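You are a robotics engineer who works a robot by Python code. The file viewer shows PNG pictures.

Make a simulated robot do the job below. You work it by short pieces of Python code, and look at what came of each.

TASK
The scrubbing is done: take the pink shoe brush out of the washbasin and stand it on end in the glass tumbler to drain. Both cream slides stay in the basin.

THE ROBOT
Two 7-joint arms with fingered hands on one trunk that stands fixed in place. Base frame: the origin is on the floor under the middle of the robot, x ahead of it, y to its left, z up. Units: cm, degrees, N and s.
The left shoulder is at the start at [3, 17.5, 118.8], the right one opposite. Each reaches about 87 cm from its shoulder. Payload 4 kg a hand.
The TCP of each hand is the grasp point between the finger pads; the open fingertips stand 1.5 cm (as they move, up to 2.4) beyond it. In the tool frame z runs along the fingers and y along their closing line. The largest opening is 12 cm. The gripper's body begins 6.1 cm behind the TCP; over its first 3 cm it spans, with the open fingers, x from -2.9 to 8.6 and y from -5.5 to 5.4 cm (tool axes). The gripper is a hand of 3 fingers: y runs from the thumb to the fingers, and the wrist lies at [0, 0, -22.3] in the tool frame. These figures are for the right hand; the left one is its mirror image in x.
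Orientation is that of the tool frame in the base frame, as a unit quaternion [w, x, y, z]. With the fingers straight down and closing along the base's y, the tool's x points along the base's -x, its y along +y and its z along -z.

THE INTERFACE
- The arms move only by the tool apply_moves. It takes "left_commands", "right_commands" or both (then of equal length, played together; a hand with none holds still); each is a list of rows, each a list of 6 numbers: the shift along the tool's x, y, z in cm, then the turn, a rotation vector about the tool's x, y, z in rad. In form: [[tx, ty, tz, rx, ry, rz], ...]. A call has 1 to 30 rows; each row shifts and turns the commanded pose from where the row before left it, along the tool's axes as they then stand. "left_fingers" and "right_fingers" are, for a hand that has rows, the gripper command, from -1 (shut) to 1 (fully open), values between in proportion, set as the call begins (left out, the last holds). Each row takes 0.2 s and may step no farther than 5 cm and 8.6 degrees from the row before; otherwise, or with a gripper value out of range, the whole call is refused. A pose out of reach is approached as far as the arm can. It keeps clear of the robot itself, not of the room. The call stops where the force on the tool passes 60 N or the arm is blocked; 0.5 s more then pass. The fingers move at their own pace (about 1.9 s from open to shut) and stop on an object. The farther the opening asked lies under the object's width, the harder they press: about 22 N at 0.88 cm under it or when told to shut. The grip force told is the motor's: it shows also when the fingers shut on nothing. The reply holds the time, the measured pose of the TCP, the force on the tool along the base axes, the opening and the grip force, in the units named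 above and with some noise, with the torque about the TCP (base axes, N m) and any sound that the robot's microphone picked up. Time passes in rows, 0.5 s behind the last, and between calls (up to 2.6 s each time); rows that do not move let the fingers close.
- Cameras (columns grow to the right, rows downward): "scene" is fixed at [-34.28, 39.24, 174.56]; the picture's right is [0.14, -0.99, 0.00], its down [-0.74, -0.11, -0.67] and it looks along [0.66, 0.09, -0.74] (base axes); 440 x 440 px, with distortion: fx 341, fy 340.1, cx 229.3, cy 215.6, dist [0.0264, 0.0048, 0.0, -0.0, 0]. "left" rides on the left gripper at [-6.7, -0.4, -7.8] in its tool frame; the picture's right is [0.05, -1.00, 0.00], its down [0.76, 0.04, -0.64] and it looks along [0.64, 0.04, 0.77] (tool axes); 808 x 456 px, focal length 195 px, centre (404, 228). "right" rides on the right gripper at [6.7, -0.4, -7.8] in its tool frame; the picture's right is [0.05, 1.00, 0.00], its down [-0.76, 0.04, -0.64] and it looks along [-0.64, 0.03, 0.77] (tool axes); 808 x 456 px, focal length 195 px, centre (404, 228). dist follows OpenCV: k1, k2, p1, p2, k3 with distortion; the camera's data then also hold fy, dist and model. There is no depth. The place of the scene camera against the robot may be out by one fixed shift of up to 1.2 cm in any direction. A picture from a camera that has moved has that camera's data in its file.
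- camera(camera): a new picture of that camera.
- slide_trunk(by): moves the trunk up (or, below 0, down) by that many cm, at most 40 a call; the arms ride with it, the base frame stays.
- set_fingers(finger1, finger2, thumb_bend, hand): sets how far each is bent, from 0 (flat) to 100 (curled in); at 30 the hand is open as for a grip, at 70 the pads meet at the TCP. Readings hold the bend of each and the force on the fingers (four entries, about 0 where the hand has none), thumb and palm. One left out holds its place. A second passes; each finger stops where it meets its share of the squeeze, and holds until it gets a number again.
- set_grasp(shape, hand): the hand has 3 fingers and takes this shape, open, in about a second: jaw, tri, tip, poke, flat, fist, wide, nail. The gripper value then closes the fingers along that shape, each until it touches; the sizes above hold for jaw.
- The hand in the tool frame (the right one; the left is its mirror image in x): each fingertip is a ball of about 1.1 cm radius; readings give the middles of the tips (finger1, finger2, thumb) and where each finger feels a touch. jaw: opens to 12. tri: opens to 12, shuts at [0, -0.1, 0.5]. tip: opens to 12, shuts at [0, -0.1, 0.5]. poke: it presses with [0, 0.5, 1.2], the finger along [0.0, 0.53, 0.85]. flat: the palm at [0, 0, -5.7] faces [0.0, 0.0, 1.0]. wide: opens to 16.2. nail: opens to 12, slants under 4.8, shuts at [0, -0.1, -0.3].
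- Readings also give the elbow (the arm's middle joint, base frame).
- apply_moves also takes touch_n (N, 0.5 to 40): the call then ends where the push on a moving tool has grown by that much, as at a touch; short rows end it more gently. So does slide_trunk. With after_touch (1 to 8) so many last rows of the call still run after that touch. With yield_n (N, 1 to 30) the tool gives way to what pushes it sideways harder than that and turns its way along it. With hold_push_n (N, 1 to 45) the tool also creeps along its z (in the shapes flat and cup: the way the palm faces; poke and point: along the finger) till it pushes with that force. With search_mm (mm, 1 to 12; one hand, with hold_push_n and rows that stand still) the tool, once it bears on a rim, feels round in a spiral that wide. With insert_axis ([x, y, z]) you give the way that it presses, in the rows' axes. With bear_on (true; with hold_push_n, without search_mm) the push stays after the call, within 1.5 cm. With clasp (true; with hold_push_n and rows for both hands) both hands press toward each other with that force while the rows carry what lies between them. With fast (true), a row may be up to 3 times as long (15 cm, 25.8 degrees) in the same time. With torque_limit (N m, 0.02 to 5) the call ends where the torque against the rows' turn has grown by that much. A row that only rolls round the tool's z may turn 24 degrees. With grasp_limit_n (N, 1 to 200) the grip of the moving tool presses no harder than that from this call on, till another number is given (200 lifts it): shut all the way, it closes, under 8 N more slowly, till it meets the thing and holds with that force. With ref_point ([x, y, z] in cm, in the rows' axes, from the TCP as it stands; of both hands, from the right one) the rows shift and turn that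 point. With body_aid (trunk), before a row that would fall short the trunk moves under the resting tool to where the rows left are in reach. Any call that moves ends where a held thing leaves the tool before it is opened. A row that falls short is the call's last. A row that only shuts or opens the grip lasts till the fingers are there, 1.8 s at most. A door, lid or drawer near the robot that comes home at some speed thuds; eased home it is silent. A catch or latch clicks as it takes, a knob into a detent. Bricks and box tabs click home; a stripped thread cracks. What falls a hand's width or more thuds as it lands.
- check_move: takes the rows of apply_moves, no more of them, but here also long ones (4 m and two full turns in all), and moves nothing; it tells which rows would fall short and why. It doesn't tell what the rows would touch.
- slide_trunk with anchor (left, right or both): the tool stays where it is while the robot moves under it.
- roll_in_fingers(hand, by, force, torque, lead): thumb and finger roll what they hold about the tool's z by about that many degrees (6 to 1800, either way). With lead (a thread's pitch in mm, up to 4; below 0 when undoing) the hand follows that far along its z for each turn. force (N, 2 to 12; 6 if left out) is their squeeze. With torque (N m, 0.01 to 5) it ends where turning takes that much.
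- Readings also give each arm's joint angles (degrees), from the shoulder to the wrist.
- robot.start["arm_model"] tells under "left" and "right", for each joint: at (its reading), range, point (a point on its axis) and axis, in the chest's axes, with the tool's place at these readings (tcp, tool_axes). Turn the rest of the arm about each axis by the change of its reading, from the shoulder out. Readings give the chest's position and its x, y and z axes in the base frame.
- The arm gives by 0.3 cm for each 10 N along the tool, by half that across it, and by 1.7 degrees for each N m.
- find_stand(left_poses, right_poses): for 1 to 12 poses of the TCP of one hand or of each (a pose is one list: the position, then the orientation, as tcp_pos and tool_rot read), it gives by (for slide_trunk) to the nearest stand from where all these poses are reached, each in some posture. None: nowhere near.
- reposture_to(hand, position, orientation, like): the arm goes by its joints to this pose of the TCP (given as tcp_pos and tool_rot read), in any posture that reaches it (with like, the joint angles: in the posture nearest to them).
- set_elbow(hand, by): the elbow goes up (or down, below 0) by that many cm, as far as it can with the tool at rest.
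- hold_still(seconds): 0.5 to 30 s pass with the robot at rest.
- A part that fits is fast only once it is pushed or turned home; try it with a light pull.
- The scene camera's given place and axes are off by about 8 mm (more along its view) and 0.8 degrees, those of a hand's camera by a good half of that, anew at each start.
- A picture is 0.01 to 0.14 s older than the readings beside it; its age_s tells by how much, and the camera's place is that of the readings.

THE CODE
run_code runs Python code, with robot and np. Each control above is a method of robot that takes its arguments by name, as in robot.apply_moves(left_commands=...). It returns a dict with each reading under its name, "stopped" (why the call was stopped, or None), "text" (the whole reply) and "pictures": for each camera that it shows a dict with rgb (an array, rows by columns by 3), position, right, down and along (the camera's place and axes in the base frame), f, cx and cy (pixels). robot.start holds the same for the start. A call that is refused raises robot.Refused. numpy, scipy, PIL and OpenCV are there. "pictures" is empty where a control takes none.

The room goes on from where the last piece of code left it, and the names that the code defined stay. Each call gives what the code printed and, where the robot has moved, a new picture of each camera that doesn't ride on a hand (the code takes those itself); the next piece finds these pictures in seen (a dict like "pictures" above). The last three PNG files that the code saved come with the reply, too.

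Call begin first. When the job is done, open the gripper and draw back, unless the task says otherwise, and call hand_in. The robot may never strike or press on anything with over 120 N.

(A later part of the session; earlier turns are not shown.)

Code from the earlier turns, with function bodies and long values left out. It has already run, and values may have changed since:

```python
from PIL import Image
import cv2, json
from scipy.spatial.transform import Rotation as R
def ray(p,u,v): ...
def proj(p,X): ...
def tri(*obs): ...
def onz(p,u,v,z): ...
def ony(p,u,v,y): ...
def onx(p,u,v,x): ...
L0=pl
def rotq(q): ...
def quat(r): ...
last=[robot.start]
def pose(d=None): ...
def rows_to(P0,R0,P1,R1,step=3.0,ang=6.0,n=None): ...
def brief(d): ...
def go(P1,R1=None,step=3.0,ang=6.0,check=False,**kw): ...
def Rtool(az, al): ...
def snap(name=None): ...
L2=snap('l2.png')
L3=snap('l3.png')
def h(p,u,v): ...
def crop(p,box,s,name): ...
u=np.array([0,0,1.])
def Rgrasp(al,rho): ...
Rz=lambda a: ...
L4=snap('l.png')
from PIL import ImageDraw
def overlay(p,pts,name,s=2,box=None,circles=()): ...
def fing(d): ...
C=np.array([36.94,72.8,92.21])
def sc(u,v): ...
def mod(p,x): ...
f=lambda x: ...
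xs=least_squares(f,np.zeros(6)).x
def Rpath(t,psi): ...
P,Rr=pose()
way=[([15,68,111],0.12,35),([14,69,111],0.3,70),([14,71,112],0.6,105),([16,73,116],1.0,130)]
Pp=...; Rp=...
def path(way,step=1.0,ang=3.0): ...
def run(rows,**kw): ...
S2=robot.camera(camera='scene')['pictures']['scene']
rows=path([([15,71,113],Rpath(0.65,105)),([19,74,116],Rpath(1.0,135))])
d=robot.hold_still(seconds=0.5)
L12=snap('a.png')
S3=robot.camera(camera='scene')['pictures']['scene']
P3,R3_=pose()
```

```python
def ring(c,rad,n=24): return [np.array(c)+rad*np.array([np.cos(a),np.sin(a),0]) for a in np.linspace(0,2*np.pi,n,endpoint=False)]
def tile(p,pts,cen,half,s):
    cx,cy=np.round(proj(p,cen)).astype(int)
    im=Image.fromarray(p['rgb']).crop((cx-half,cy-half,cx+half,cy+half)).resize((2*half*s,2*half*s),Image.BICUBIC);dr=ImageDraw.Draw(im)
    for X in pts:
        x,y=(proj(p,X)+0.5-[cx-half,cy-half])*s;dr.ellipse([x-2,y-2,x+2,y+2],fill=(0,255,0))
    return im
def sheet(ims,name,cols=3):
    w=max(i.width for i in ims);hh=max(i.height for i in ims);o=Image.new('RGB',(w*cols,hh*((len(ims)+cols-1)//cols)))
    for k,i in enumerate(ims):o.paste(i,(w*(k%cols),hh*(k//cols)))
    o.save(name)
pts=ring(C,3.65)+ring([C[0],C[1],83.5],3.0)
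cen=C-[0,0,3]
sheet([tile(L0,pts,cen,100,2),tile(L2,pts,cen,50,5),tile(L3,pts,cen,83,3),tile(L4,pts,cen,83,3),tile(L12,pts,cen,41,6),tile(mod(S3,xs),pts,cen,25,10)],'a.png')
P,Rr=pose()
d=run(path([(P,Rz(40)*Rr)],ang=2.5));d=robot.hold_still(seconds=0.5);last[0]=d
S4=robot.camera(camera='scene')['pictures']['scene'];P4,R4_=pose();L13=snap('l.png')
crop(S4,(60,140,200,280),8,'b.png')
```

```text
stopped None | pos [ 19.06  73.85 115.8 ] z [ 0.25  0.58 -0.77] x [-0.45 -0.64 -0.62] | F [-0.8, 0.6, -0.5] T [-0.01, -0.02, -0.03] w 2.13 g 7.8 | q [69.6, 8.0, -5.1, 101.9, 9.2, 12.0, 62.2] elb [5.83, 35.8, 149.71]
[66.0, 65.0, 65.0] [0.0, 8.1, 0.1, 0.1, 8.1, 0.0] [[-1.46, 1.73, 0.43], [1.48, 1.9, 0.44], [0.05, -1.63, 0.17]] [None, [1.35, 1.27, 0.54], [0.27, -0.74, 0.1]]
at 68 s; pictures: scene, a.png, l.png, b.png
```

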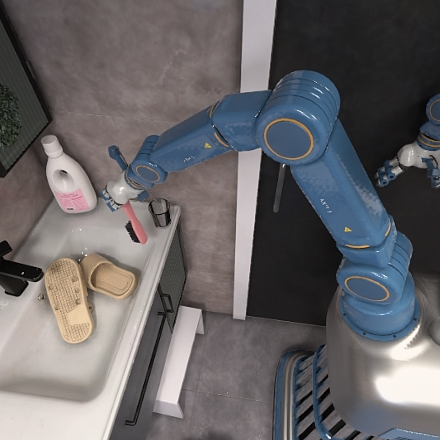

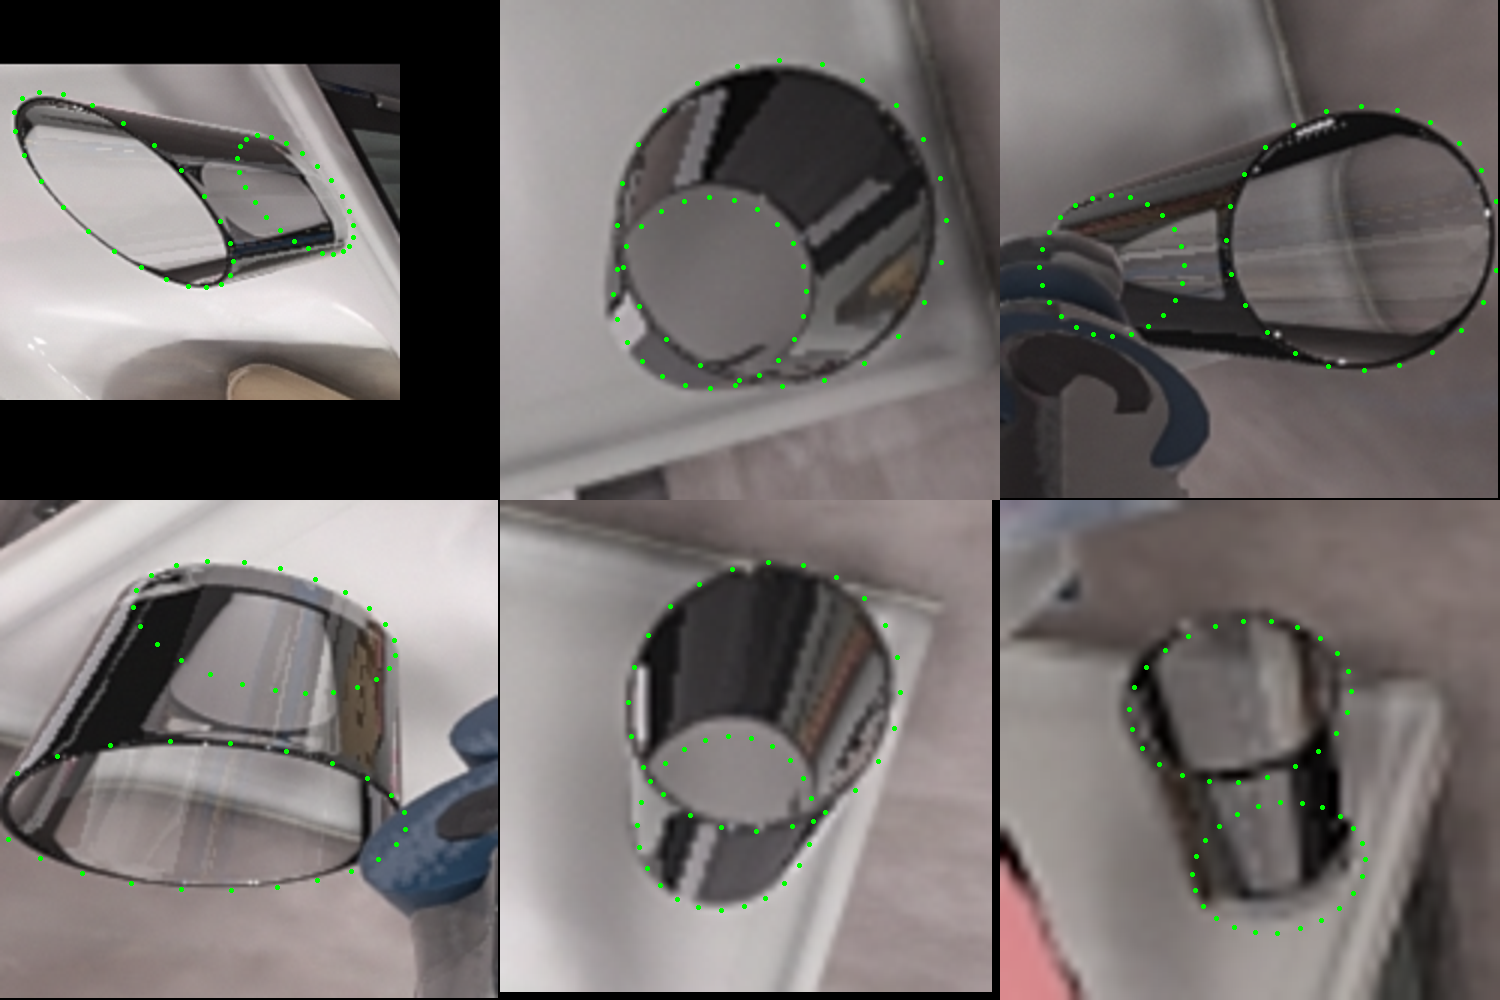

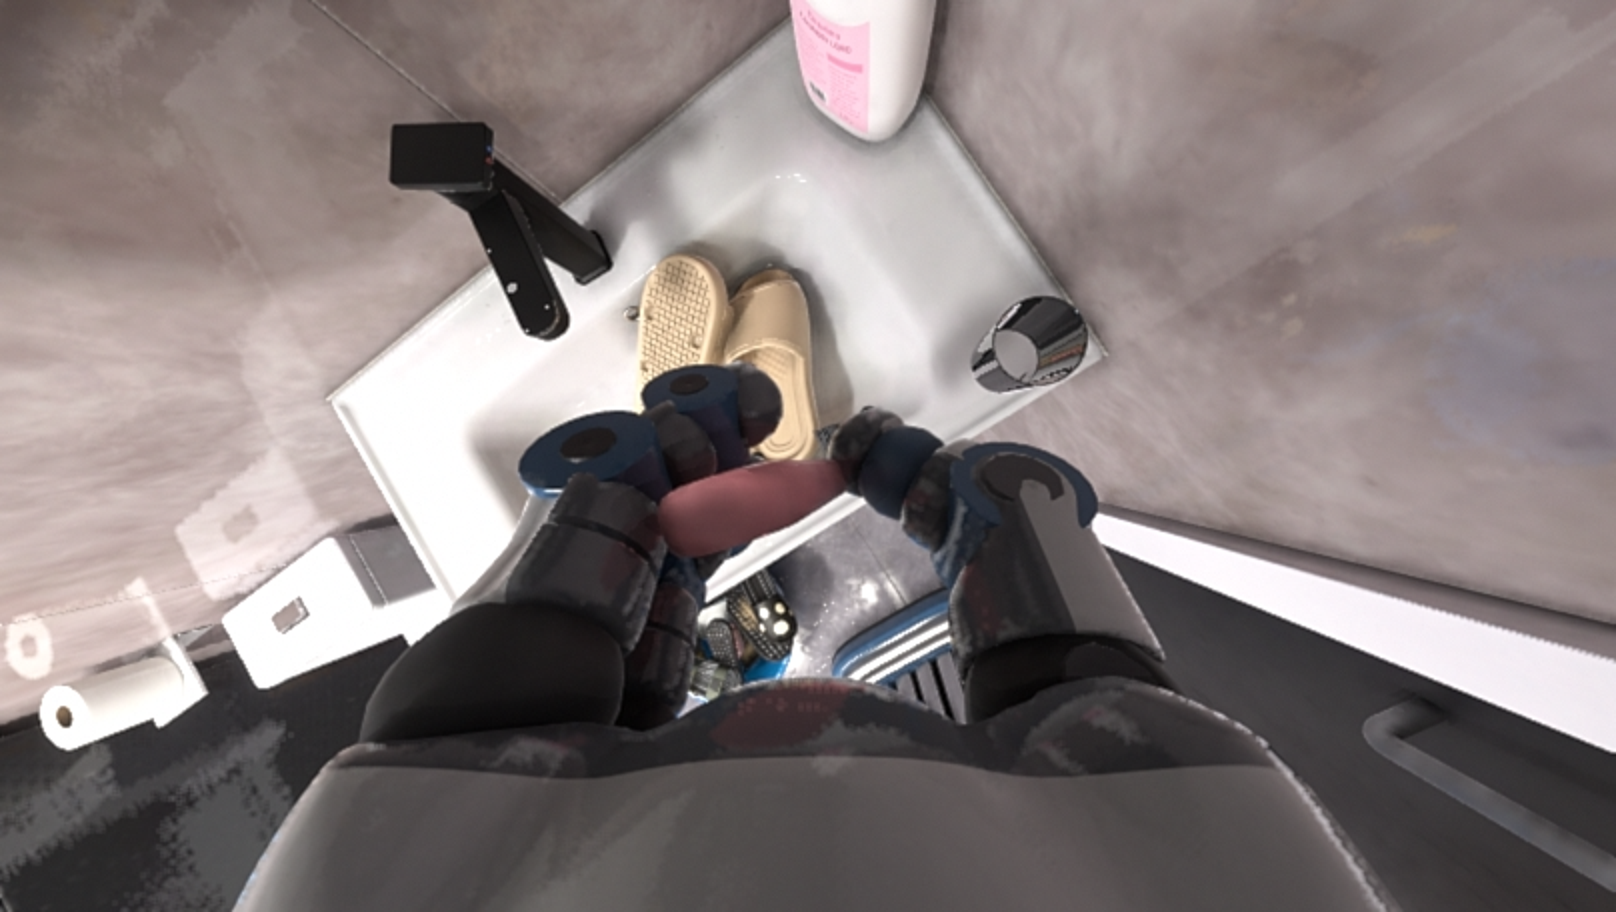

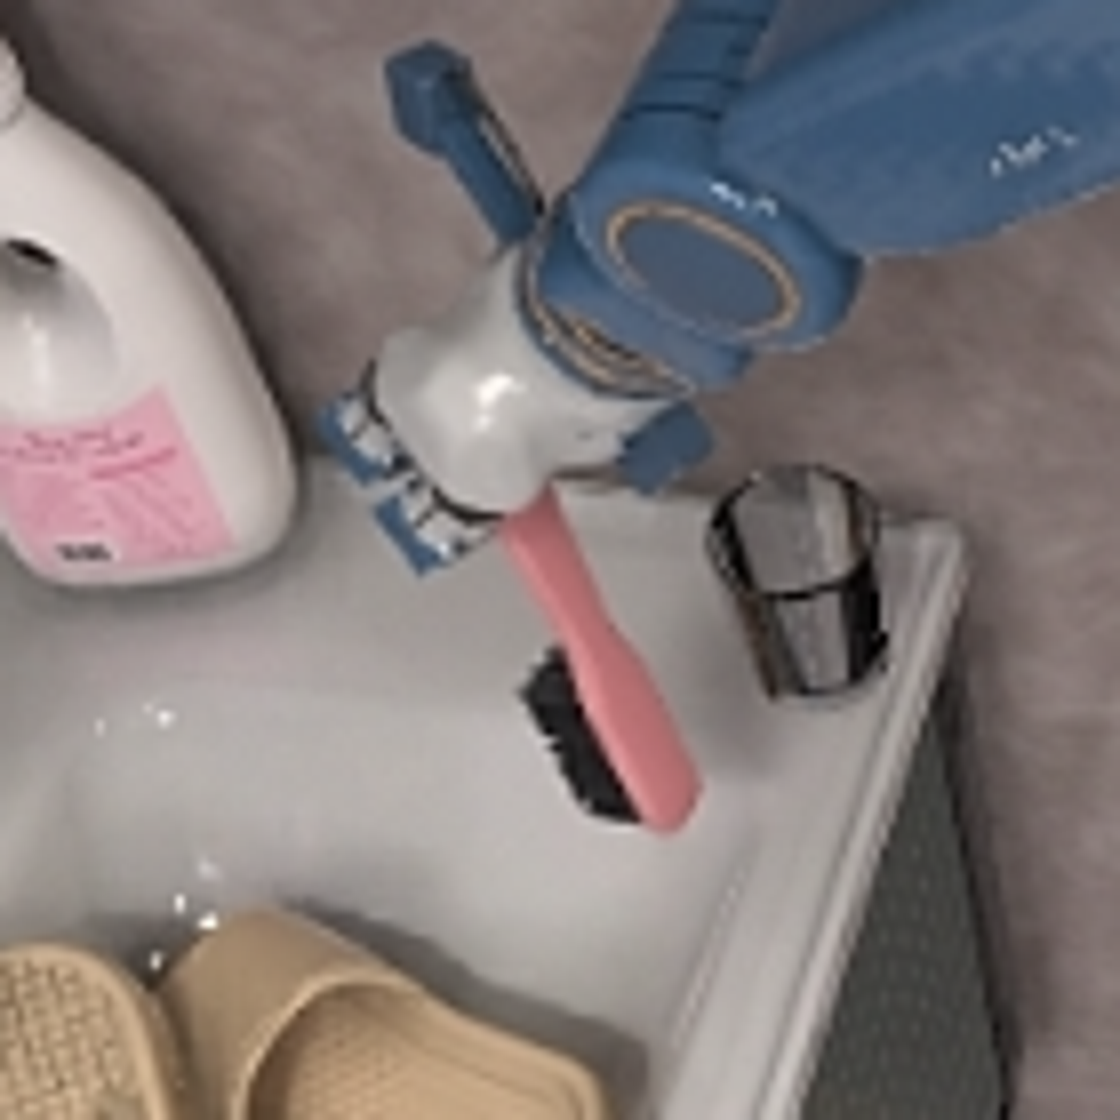

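```python
def intool(p,P,Rr):
    q=dict(p);q['position']=Rr.inv().apply(p['position']-P)
    for k in('right','down','along'):q[k]=Rr.inv().apply(p[k])
    return q
def Sc(p):
    q=mod(p,xs);q['cx']=q['cx']-0.4;q['cy']=q['cy']-0.4;return q
A3=intool(Sc(S3),P3,R3_);A4=intool(Sc(S4),P4,R4_);HC=intool(L13,P4,R4_)
print(tri((A3,60+650/8-.5,140+848/8-.5),(A4,60+673/8-.5,140+812/8-.5)))
print(tri((A3,60+650/8-.5,140+848/8-.5),(A4,60+673/8-.5,140+812/8-.5),(HC,427,233)))
tipT=tri((A3,60+650/8-.5,140+848/8-.5),(A4,60+673/8-.5,140+812/8-.5),(HC,427,233))[0]
pin=np.array([0.8,0.2,0.3])
def brushmodel(tipT,roll):
    a=tipT-pin;a/=np.linalg.norm(a)
    n=np.cross(a,[0,1,0]);n/=np.linalg.norm(n);n=R.from_rotvec(a*np.radians(roll)).apply(n);w=np.cross(a,n)
    pts=[tipT]
    for s in(0.8,3,6,9):
        for sw in(-1,1):
            pts+=[tipT-s*a+sw*1.35*w-0.5*n,tipT-s*a+sw*1.6*w+3.0*n]
    for s in (12,15,18,21,25):
        for sw in(-1,1):pts+=[tipT-s*a+sw*(0.9 if s<13 else 1.1)*w]
    return pts,a,n,w
pts,a_,n_,w_=brushmodel(tipT,-18);print(a_,n_,np.linalg.norm(tipT-pin),R4_.apply(a_),R4_.apply(n_))
sheet([tile(A3,pts,tipT-8*a_,35,10),tile(A4,pts,tipT-8*a_,35,10),tile(HC,pts,pin,70,5)],'a.png',2)
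```

```text
(array([13.56, -3.48, 13.94]), array([0.09, 0.09]))
(array([13.53, -3.31, 14.47]), array([0.19, 0.36, 0.49]))
[ 0.66 -0.18  0.73] [-0.67  0.3   0.68] 19.37641359381208 [ 0.04 -0.08 -1.  ] [ 0.21  0.97 -0.07]
at 68 s; pictures: a.png
```

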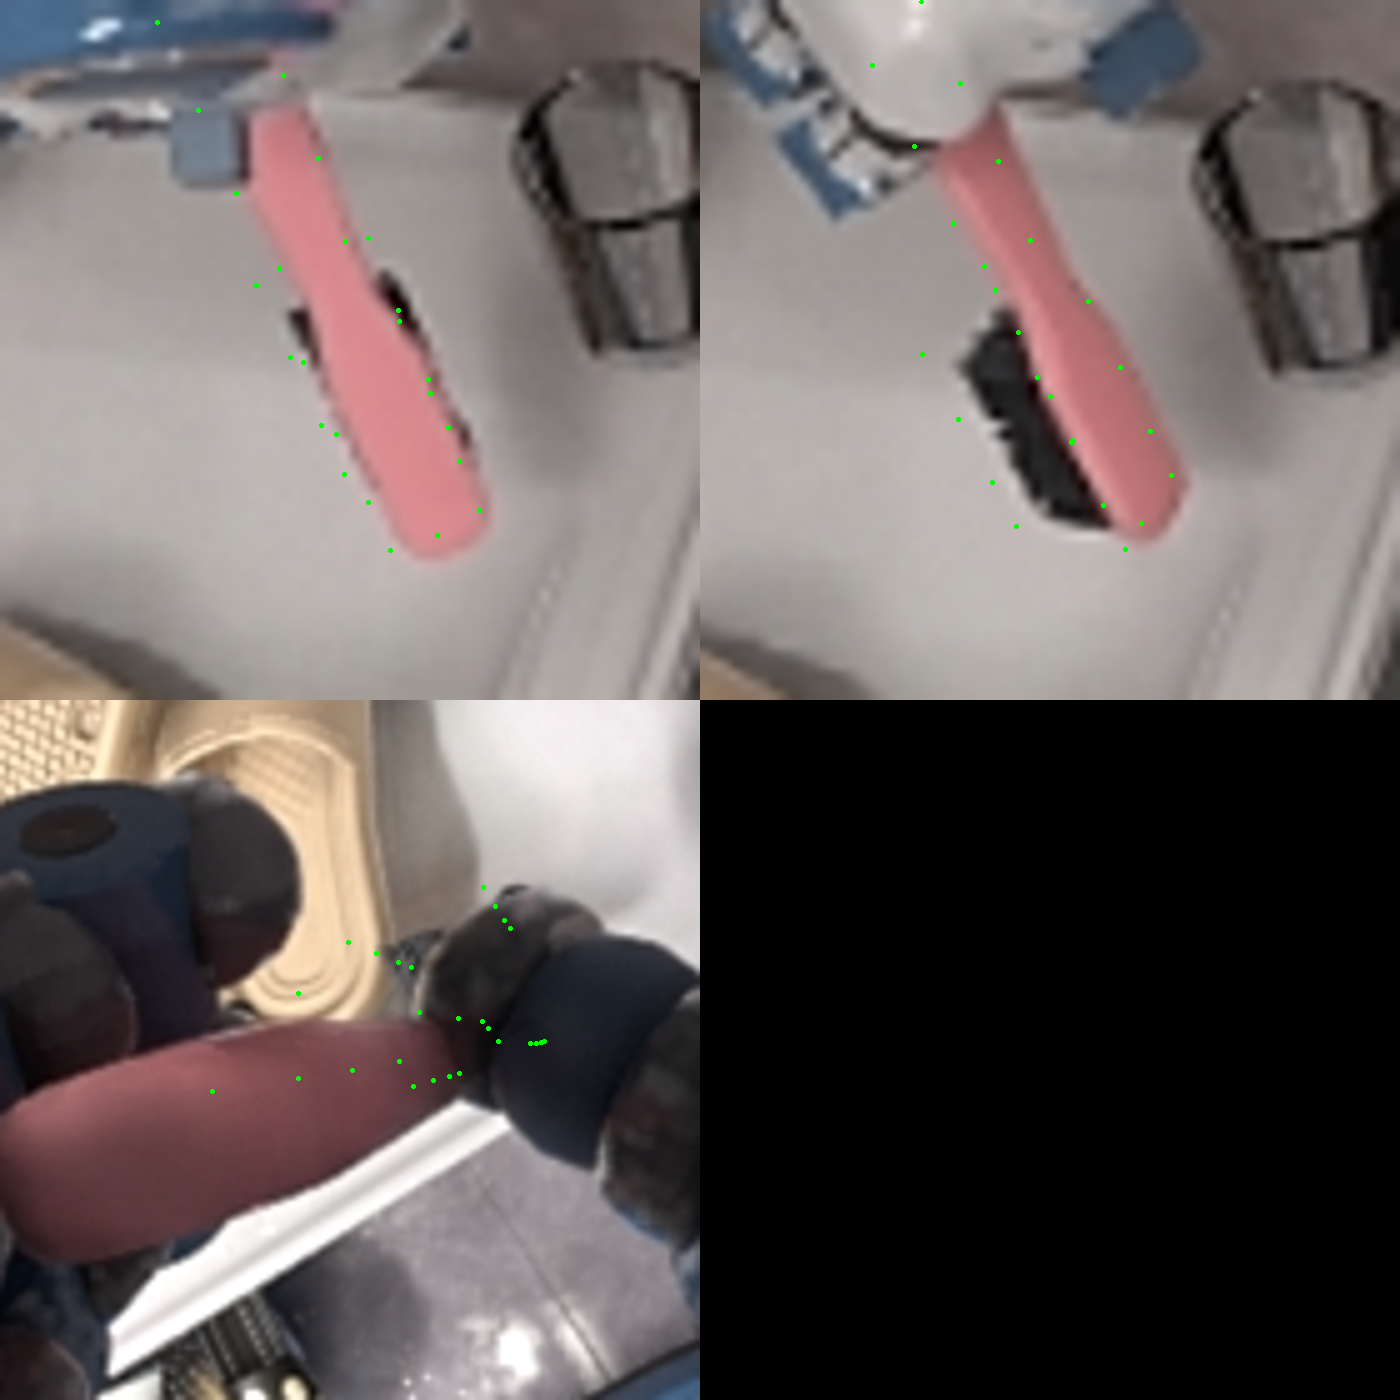

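```python
from scipy.optimize import minimize
def projN(p,X):
    d=np.asarray(X,float)-p['position'];z=d@p['along'];x=d@p['right']/z;y=d@p['down']/z
    if 'dist' in p:
        r2=x*x+y*y;k=1+p['dist'][0]*r2+p['dist'][1]*r2*r2;x=x*k;y=y*k
    return np.c_[p['cx']+p['f']*x,p['cy']+p.get('fy',p['f'])*y]
prof=[(0,0.75,0.4),(0.3,1.15,0.55),(0.9,1.33,0.62),(8.2,1.35,0.62),(10.6,0.9,0.6),(16,1.05,0.6),(24.6,1.2,0.6),(25.4,0.8,0.5)]
def frame(x):
    tp=x[:3];pn=pin+x[7]*np.array([0,1,0])+x[8]*np.array([-.73,0,.68])
    a=tp-pn;a/=np.linalg.norm(a);n=np.cross(a,[0,1,0]);n/=np.linalg.norm(n);n=R.from_rotvec(a*np.radians(x[3]*10)).apply(n);return tp,a,n,np.cross(a,n)
def parts(x):
    tp,a,n,w=frame(x)
    sec=lambda s,hw,ht:[tp-s*a+sw*(hw-c1)*w+sn*(ht-c2)*n for sw in(-1,1) for sn in(-1,1) for c1,c2 in((0,.22),(.22,0))]
    body=[sec(*prof[i])+sec(*prof[i+1]) for i in range(len(prof)-1)]
    br=[tp-s*a+sw*hw*w+nn_*n for s in(0.7,x[5]) for sw in(-1,1) for hw,nn_ in((1.15,0.6),(x[6],x[4]))]
    return body,br
def render(p,x,box,s=8):
    W,H=(box[2]-box[0])*s,(box[3]-box[1])*s;m1=np.zeros((H,W),np.uint8);m2=m1.copy()
    body,br=parts(x)
    def fill(m,pts):
        q=((projN(p,pts)+0.5-box[:2])*s-0.5)*16;cv2.fillConvexPoly(m,cv2.convexHull(q.astype(np.int32)),255,cv2.LINE_AA,4)
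    for q in body:fill(m1,q)
    fill(m2,br);m2=np.minimum(m2,255-m1)
    f=lambda m:cv2.resize(m,(W//s,H//s),interpolation=cv2.INTER_AREA)/255.
    return f(m1),f(m2)
def masks(p,box):
    im=p['rgb'][box[1]:box[3],box[0]:box[2]].astype(float)
    pk=np.clip((im[...,0]-im[...,1]-6)/68,0,1);bk=np.clip((150-im[...,0])/115,0,1)*(1-pk)
    bk[im[...,0]>135]=0
    return pk,bk
box=np.array([118,211,149,252])
obs=[(A3,masks(S3,box)),(A4,masks(S4,box))]
def cost(x):
    c=0
    for p_,(pk,bk) in obs:
        m1,m2=render(p_,x,box);c+=((m1-pk)**2).sum()+((m2-bk)**2).sum()
    tp,a,n,w=frame(x)
    c+=(x[7]/0.15)**2+(x[8]/0.15)**2+((np.linalg.norm(tp-pin)-19.8)/0.25)**2
    cs=[proj(HC,tp-x[5]*a+sw*x[6]*w+x[4]*n) for sw in(-1,1)];cc=min(cs,key=lambda q:q[0])
    c+=(((cc-[406,216])/1.5)**2).sum()
    return c
x0=np.r_[13.7,-3.8,14.6,-1.8,2.5,8.3,1.5,0,0]
res=minimize(cost,x0,method='Powell',options=dict(maxfev=2500,xtol=1e-2,ftol=1e-4,direc=np.eye(9)*0.1));xb=res.x;print(cost(x0),res.fun,xb)
tp,a_,n_,w_=frame(xb);print(np.linalg.norm(tp-pin),R4_.apply(a_),R4_.apply(n_))
body,br=parts(xb);pts=br+[q for B in body for q in B[::3]]
sheet([tile(A3,pts,tp-8*a_,35,10),tile(A4,pts,tp-8*a_,35,10),tile(HC,pts,pin,70,5)],'a.png',2)
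```

```text
57.392306014287655 40.97156617379744 [13.72 -3.82 14.42 -1.65  2.71  8.14  1.41 -0.13 -0.11]
19.559311712049656 [ 0.06 -0.09 -0.99] [ 0.24  0.97 -0.08]
at 68 s; pictures: a.png
```

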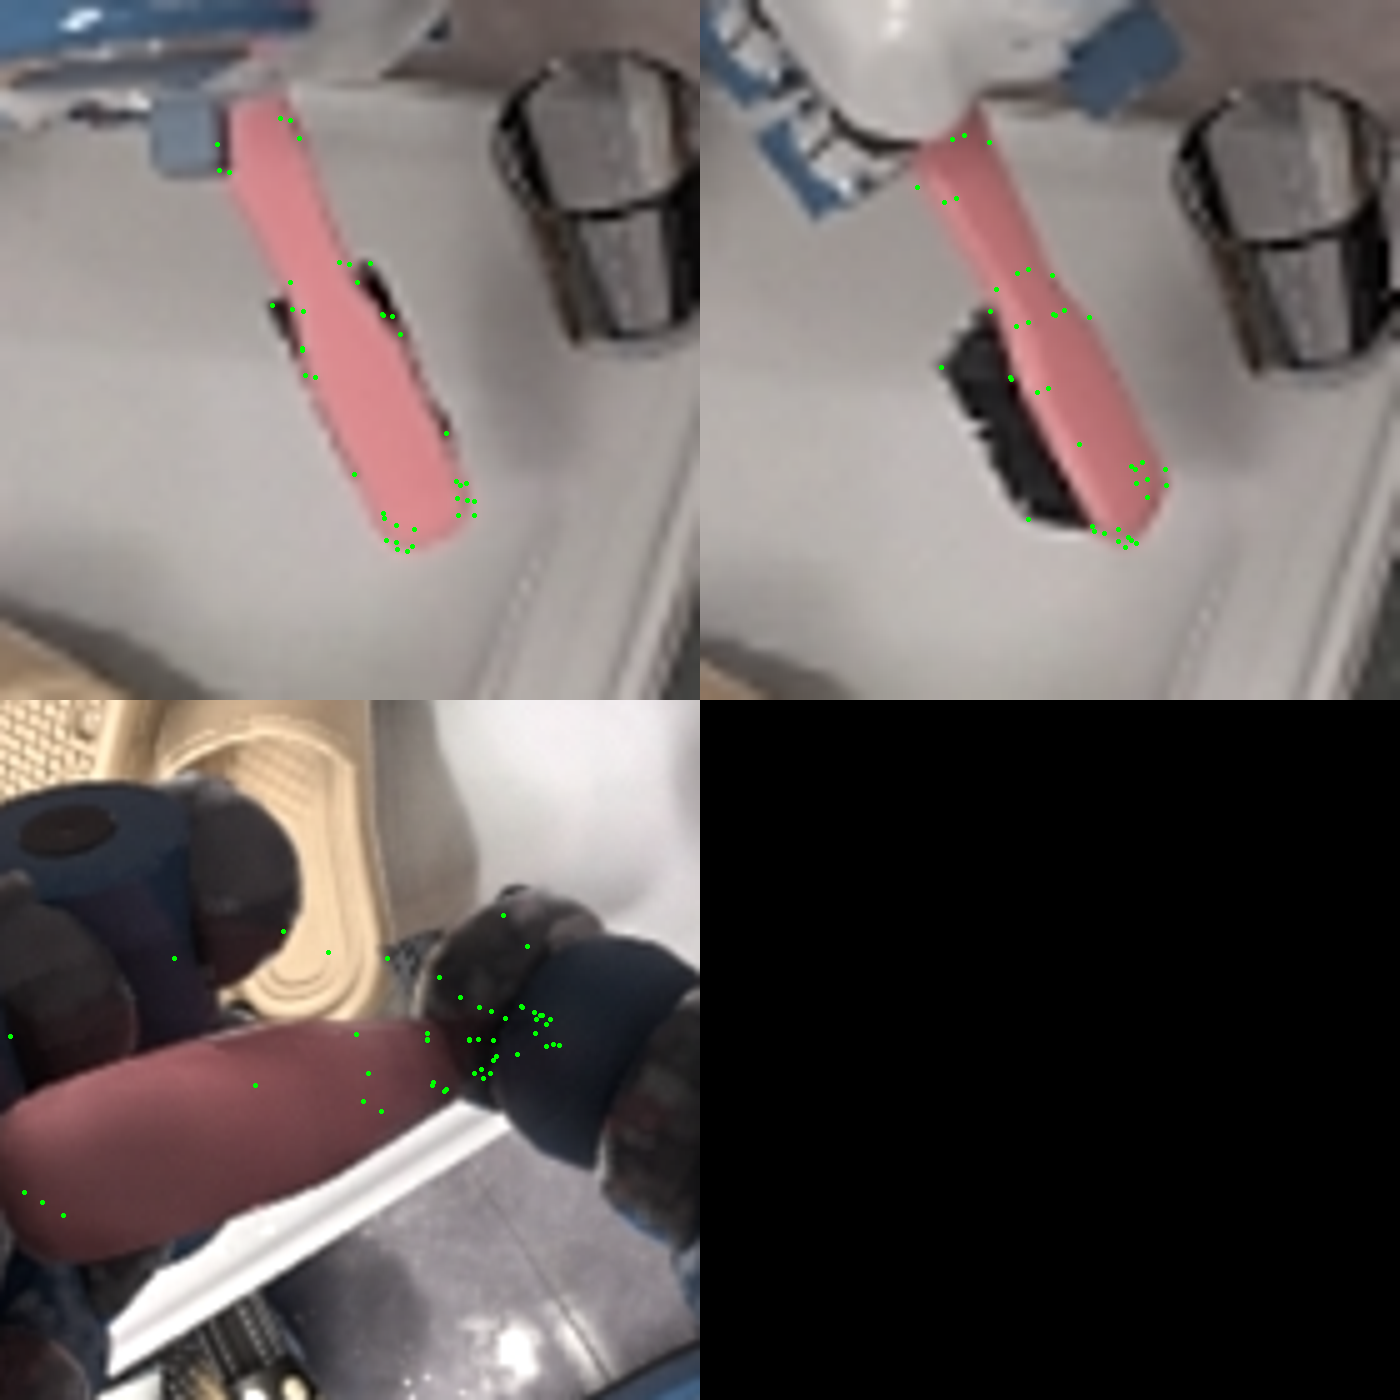

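```python
print('wall corner',tri(h(L12,982,217),h(L13,1108,353),h(L2,1013,417),h(L4,12,392)))
C=np.array([36.9,72.8,92.2])
P,Rr=pose()
RI=Rz(-35)*R4_
# straighten the brush by half of its lean
av=RI.apply(a_);RI=R.from_rotvec(np.cross(av,[0,0,-1])*0.5)*RI
headc=tp+1.05*n_
def tcp_for(pt_world,Rw,pt_tool): return np.array(pt_world)-Rw.apply(pt_tool)
W=tcp_for([C[0],C[1],95.3],RI,headc);print(W,RI.apply(a_),RI.apply(n_),RI.apply([0,0,1]))
rows=path([([27,73.5,116],RI),(W,RI)],step=0.8,ang=2.5);print(len(rows));print(robot.check_move(left_commands=rows[:30])['text'])
d=run(rows)
def look(name='a.png'):
    d=robot.hold_still(seconds=0.5);last[0]=d
    P,Rr=pose();Lh=snap();Sn=Sc(robot.camera(camera='scene')['pictures']['scene'])
    body,br=parts(xb);pts=[P+Rr.apply(q) for q in br+[q for B in body[:4] for q in B[::4]]]
    print('head centre',P+Rr.apply(headc),'F',d.get('left_mean force'),d['left_force'])
    rr=ring(C,3.5)
    sheet([tile(Sn,pts+rr,C+[0,0,2],35,10),tile(Lh,pts+rr,C,70,5),tile(Sn,[],C+[0,0,2],35,10),tile(Lh,[],C,70,5)],name,2)
    return Lh,Sn
L14,S5=look()
```

```text
wall corner (array([44.85, 68.1 , 84.63]), array([0.11, 0.15, 0.22, 0.2 ]))
[ 36.75  73.23 115.57] [-0.   -0.05 -1.  ] [ 0.75  0.66 -0.04] [ 0.54  0.38 -0.75]
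28
every row is in reach
left fingertips at the last pose, as now bent (base frame): [[37.3, 75.3, 116.5], [35.0, 74.8, 114.6], [37.3, 71.8, 115.3]]
stopped None | pos [ 36.72  73.27 115.71] z [ 0.54  0.38 -0.75] x [-0.73 -0.23 -0.64] | F [-0.1, 0.0, -0.4] T [0.01, 0.01, 0.0] w 2.12 g 8.6 | q [71.0, 21.8, 12.2, 81.7, 16.5, 23.9, 31.4] elb [8.64, 41.31, 144.75]
[66.0, 65.0, 65.0] [0.0, 8.3, 0.0, 0.1, 8.1, 0.0] [[-1.46, 1.73, 0.43], [1.55, 1.9, 0.46], [0.05, -1.63, 0.17]] [None, [1.41, 1.3, 0.47], [0.26, -0.9, 0.15]]
head centre [36.91 72.8  95.44] F [-0.01, 0.16, -0.49] [0.8, -0.7, -0.7]
at 74 s; pictures: scene, a.png
```

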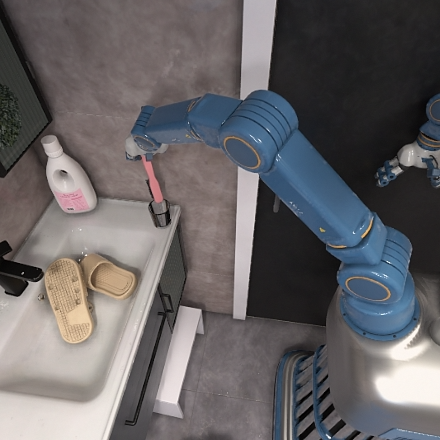

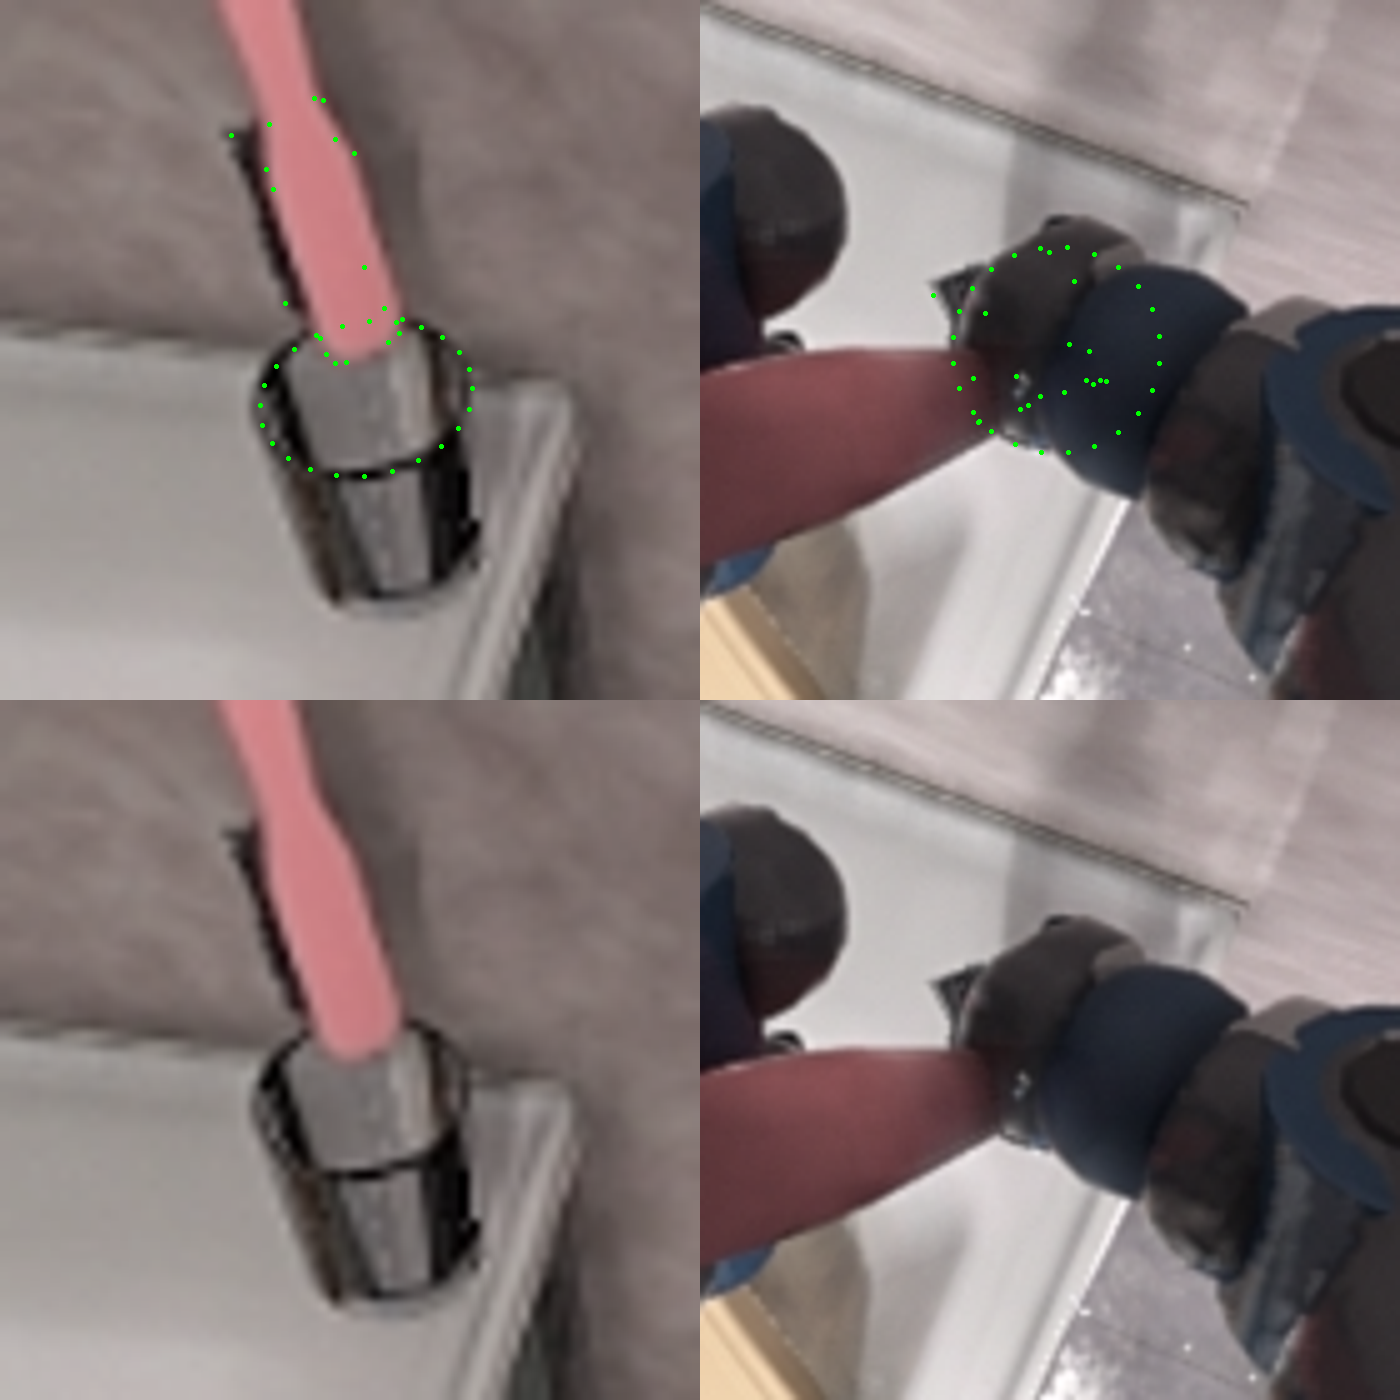

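```python
W=tcp_for([C[0],C[1],90.3],RI,headc)
d=run(path([(W,RI)],step=0.35),touch_n=2)
L15,S6=look()
```

```text
stopped None | pos [ 36.7   73.35 110.38] z [ 0.54  0.38 -0.75] x [-0.73 -0.23 -0.64] | F [0.2, 0.6, -0.7] T [0.02, -0.01, 0.0] w 2.12 g 8.3 | q [74.3, 26.4, 15.6, 84.4, 19.3, 17.4, 25.8] elb [8.59, 42.9, 142.88]
[66.0, 65.0, 65.0] [0.1, 8.2, 0.0, 0.1, 8.1, 0.0] [[-1.46, 1.73, 0.43], [1.6, 1.9, 0.51], [0.05, -1.63, 0.17]] [None, [1.41, 1.26, 0.55], [0.28, -0.82, 0.15]]
head centre [36.89 72.87 90.12] F [-0.27, -0.24, -0.86] [0.2, -0.4, -0.3]
at 78 s; pictures: scene, a.png
```

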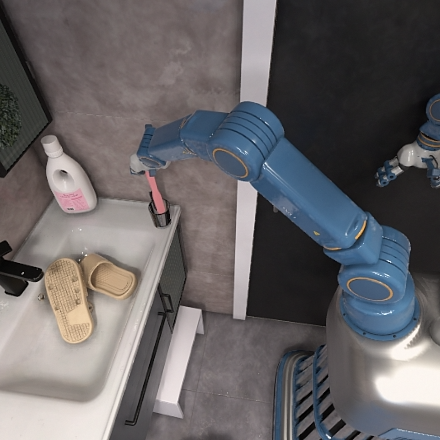

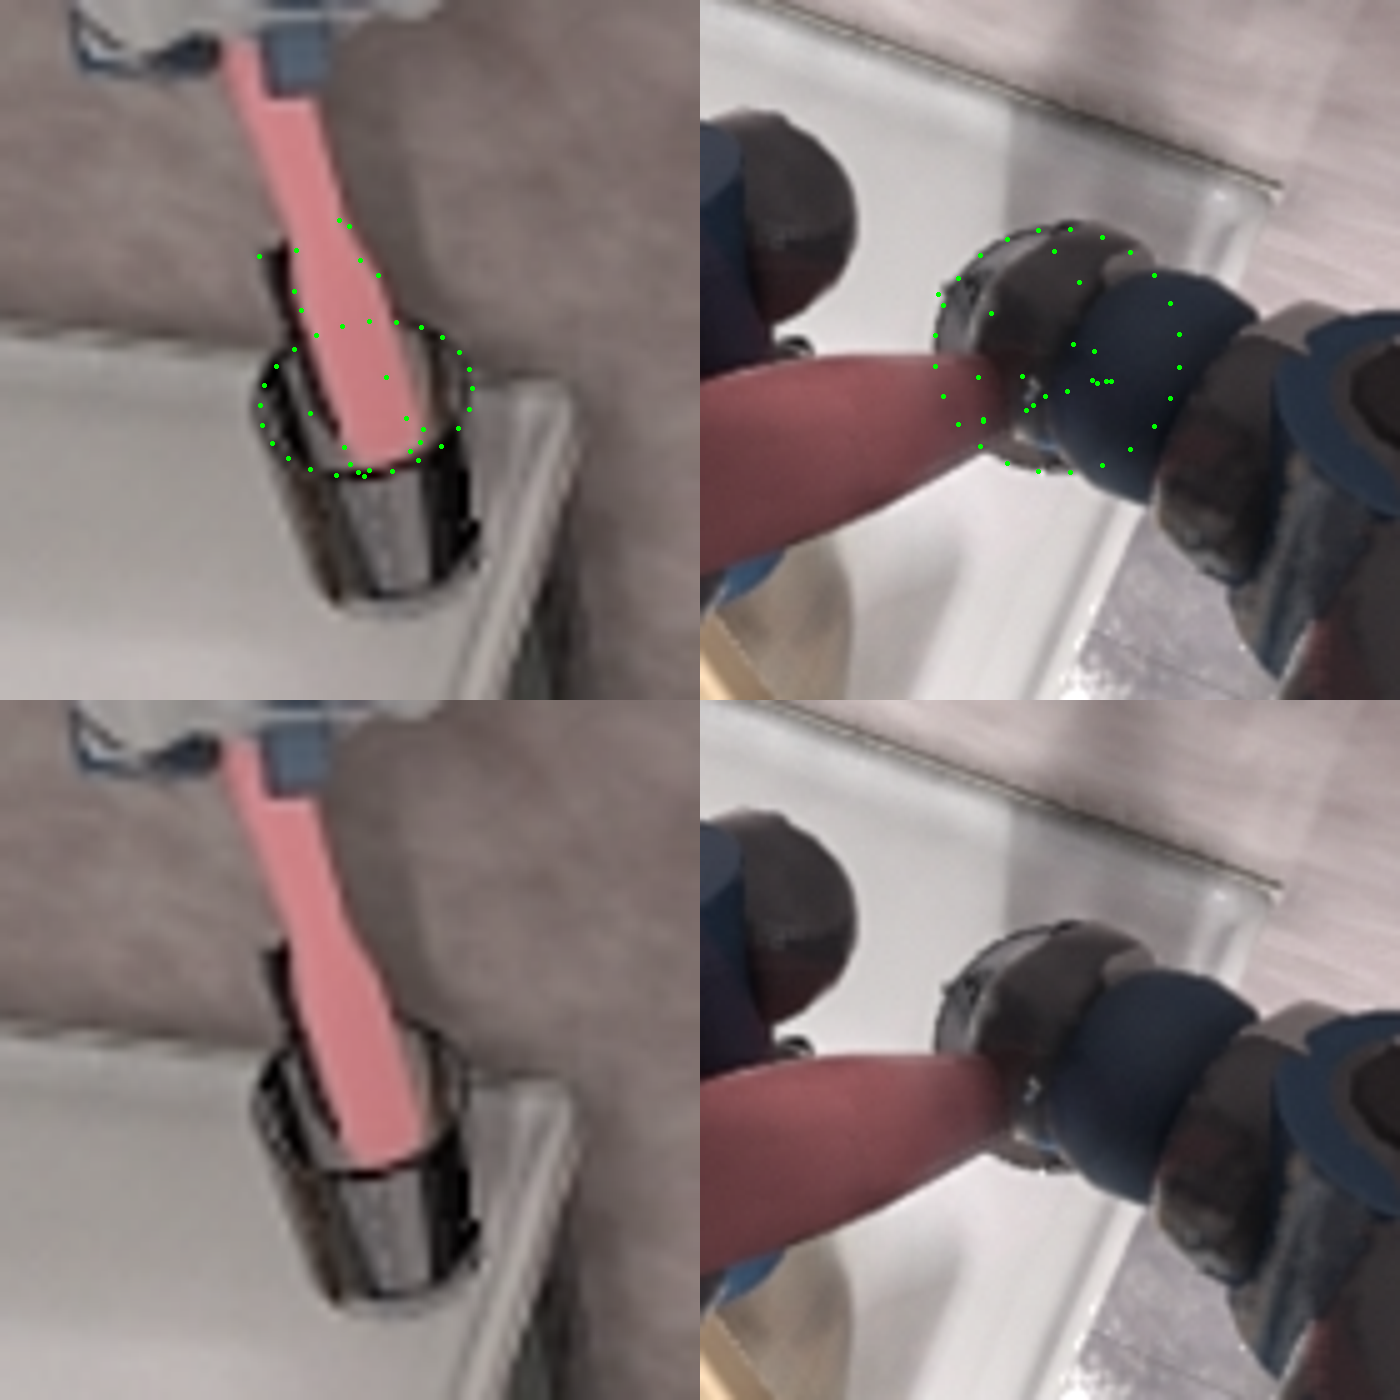

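```python
nh=RI.apply(n_);nh[2]=0;nh/=np.linalg.norm(nh)
at=-(np.sin(np.radians(7))*nh+np.cos(np.radians(7))*u);av=RI.apply(a_)
RJ=R.from_rotvec(np.cross(av,at))*RI
W1=tcp_for(np.r_[C[:2],86.1]-1.35*nh,RJ,tp);print(W1,RJ.apply(a_),'camera',W1+RJ.apply([-6.7,-.4,-7.8]))
d=run(path([(W1,RJ)],step=0.3,ang=0.5),touch_n=2)
L16,S7=look()
```

```text
[ 38.29  73.55 106.16] [-0.09 -0.08 -0.99] camera [ 39.99  72.04 116.2 ]
stopped None | pos [ 38.14  73.55 106.23] z [ 0.47  0.35 -0.81] x [-0.79 -0.24 -0.57] | F [-0.2, -0.5, -0.8] T [0.02, 0.0, 0.0] w 2.12 g 7.9 | q [63.9, 32.4, 4.6, 78.5, 13.4, 19.7, 33.3] elb [12.6, 43.8, 140.27]
[66.0, 65.0, 65.0] [0.1, 8.2, 0.0, 0.0, 8.1, 0.1] [[-1.46, 1.73, 0.43], [1.43, 1.91, 0.48], [0.05, -1.63, 0.17]] [None, [1.39, 1.2, 0.58], [0.24, -0.88, 0.16]]
head centre [36.43 72.59 86.06] F [-0.05, -0.13, -0.31] [-0.5, 0.1, -0.3]
at 82 s; pictures: scene, a.png
```

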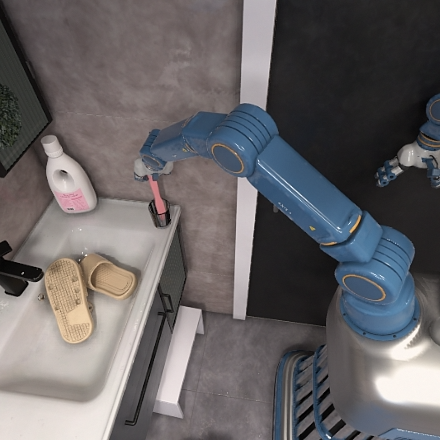

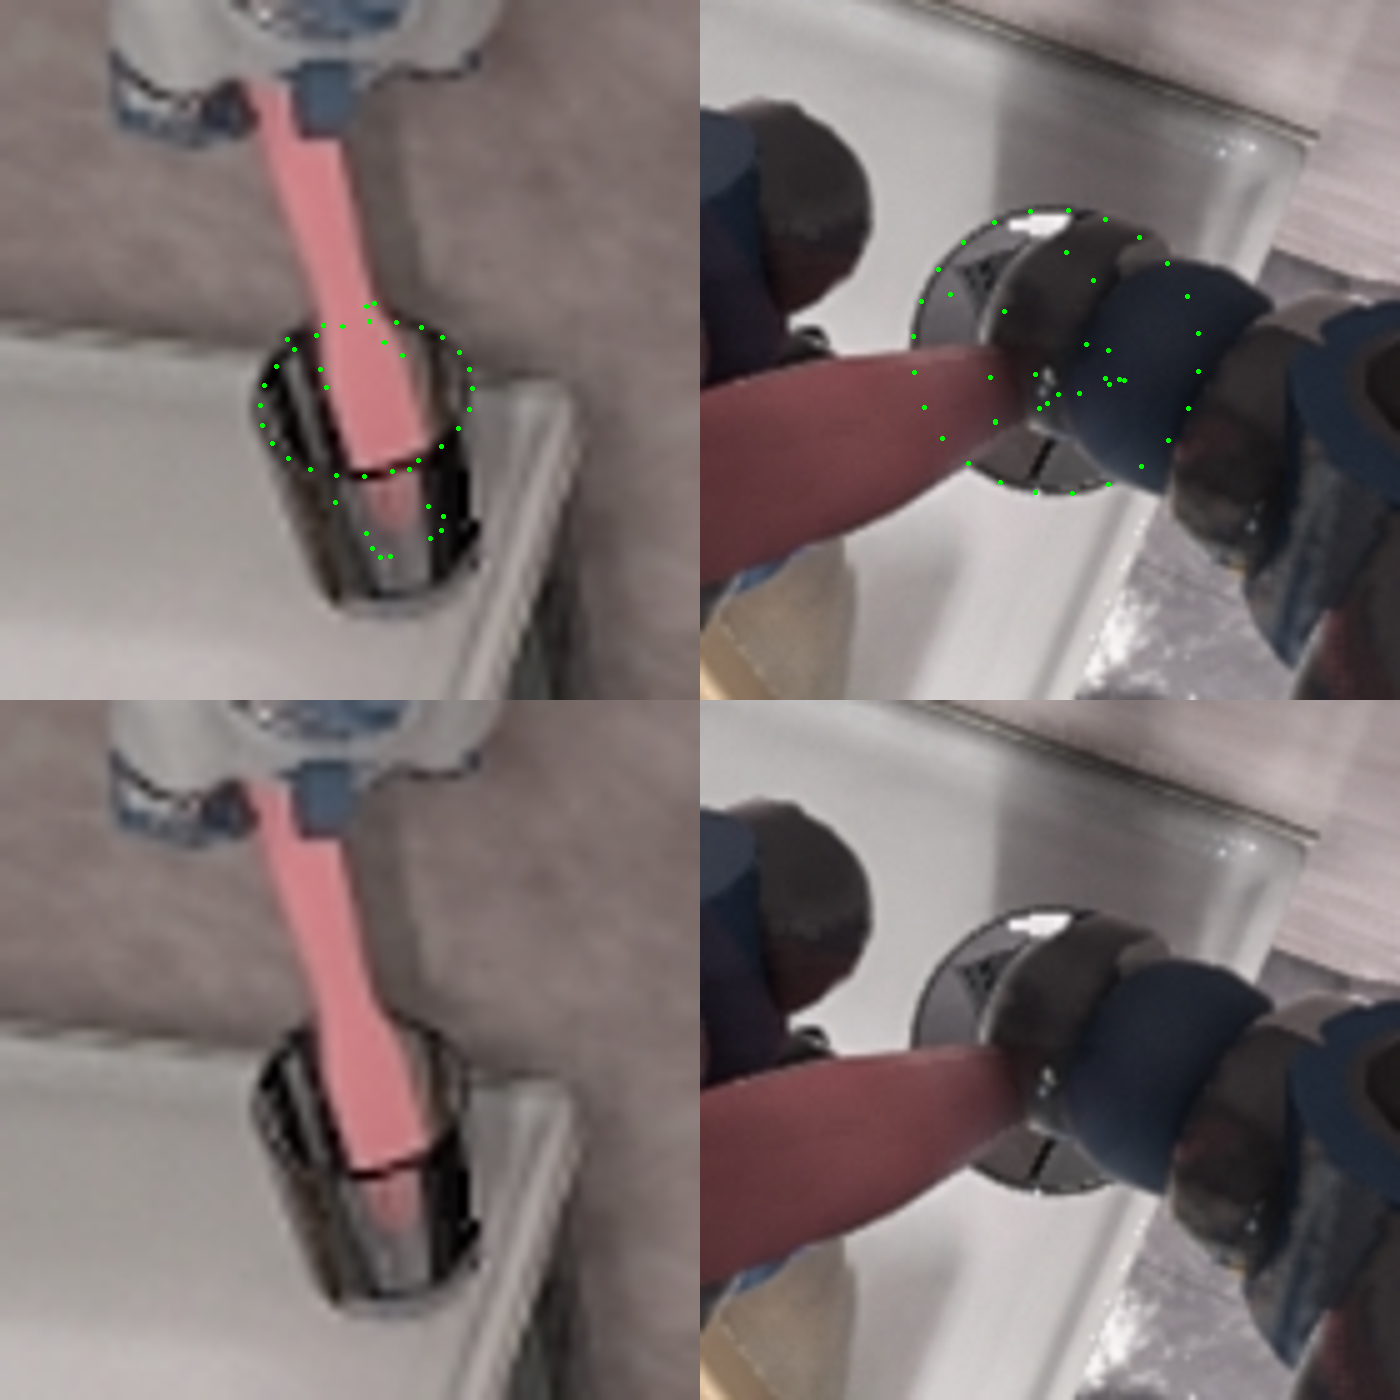

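```python
P,Rr=pose()
d=run(path([(P+[0.1,0.1,-2.5],Rr)],step=0.1),touch_n=1.5);print(d['text'][:200])
L17,S8=look()
brief(last[0]);fing(last[0])
```

```text
stopped stopped in row 11 (left hand): the force on the tool changed by as much as was asked; the commanded pose now lies on the row's line, as far along as the tool got | pos [ 38.26  73.59 105.42] z [ 0.47  0.35 -0.81] x [-0.79 -0.24 -0.57] | F [0.0, 0.1, -0.6] T [-0.01, 0.01, 0.04] w 2.12 g 8.4 | q [64.3, 33.2, 5.0, 78.5, 13.6, 18.9, 32.7] elb [12.44, 44.26, 139.46]
[66.0, 65.0, 65.0] [0.0, 8.5, 0.1, 0.0, 8.4, 0.0] [[-1.46, 1.73, 0.43], [1.64, 1.87, 0.55], [0.05, -1.63, 0.17]] [None, [1.41, 1.21, 0.52], [0.29, -0.78, 0.12]]
clock: 85.0
left_tcp_pos: [38.26, 73.59, 105.42]
left_tool_rot: [0.278, -0.168, 0.936, 0.139]
left_force: [0.0, 0.1, -0.6]
left_torque: [-0.01, 0.01, 0.04]
left_gripper_width: 2.12
left_grasp_force: 8
head centre [36.6  72.68 85.22] F [-0.09, 0.01, -0.31] [0.9, 0.7, -0.5]
stopped None | pos [ 38.27  73.61 105.41] z [ 0.47  0.35 -0.81] x [-0.79 -0.24 -0.57] | F [0.9, 0.7, -0.5] T [0.02, 0.02, 0.02] w 2.12 g 8.9 | q [64.3, 33.2, 5.0, 78.5, 13.6, 18.9, 32.7] elb [12.54, 44.22, 139.56]
[66.0, 65.0, 65.0] [0.1, 8.6, 0.1, 0.1, 8.6, 0.0] [[-1.46, 1.73, 0.43], [1.64, 1.87, 0.55], [0.05, -1.63, 0.17]] [None, [1.4, 1.37, 0.55], [0.3, -0.78, 0.14]]
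at 85 s; pictures: scene, a.png
```

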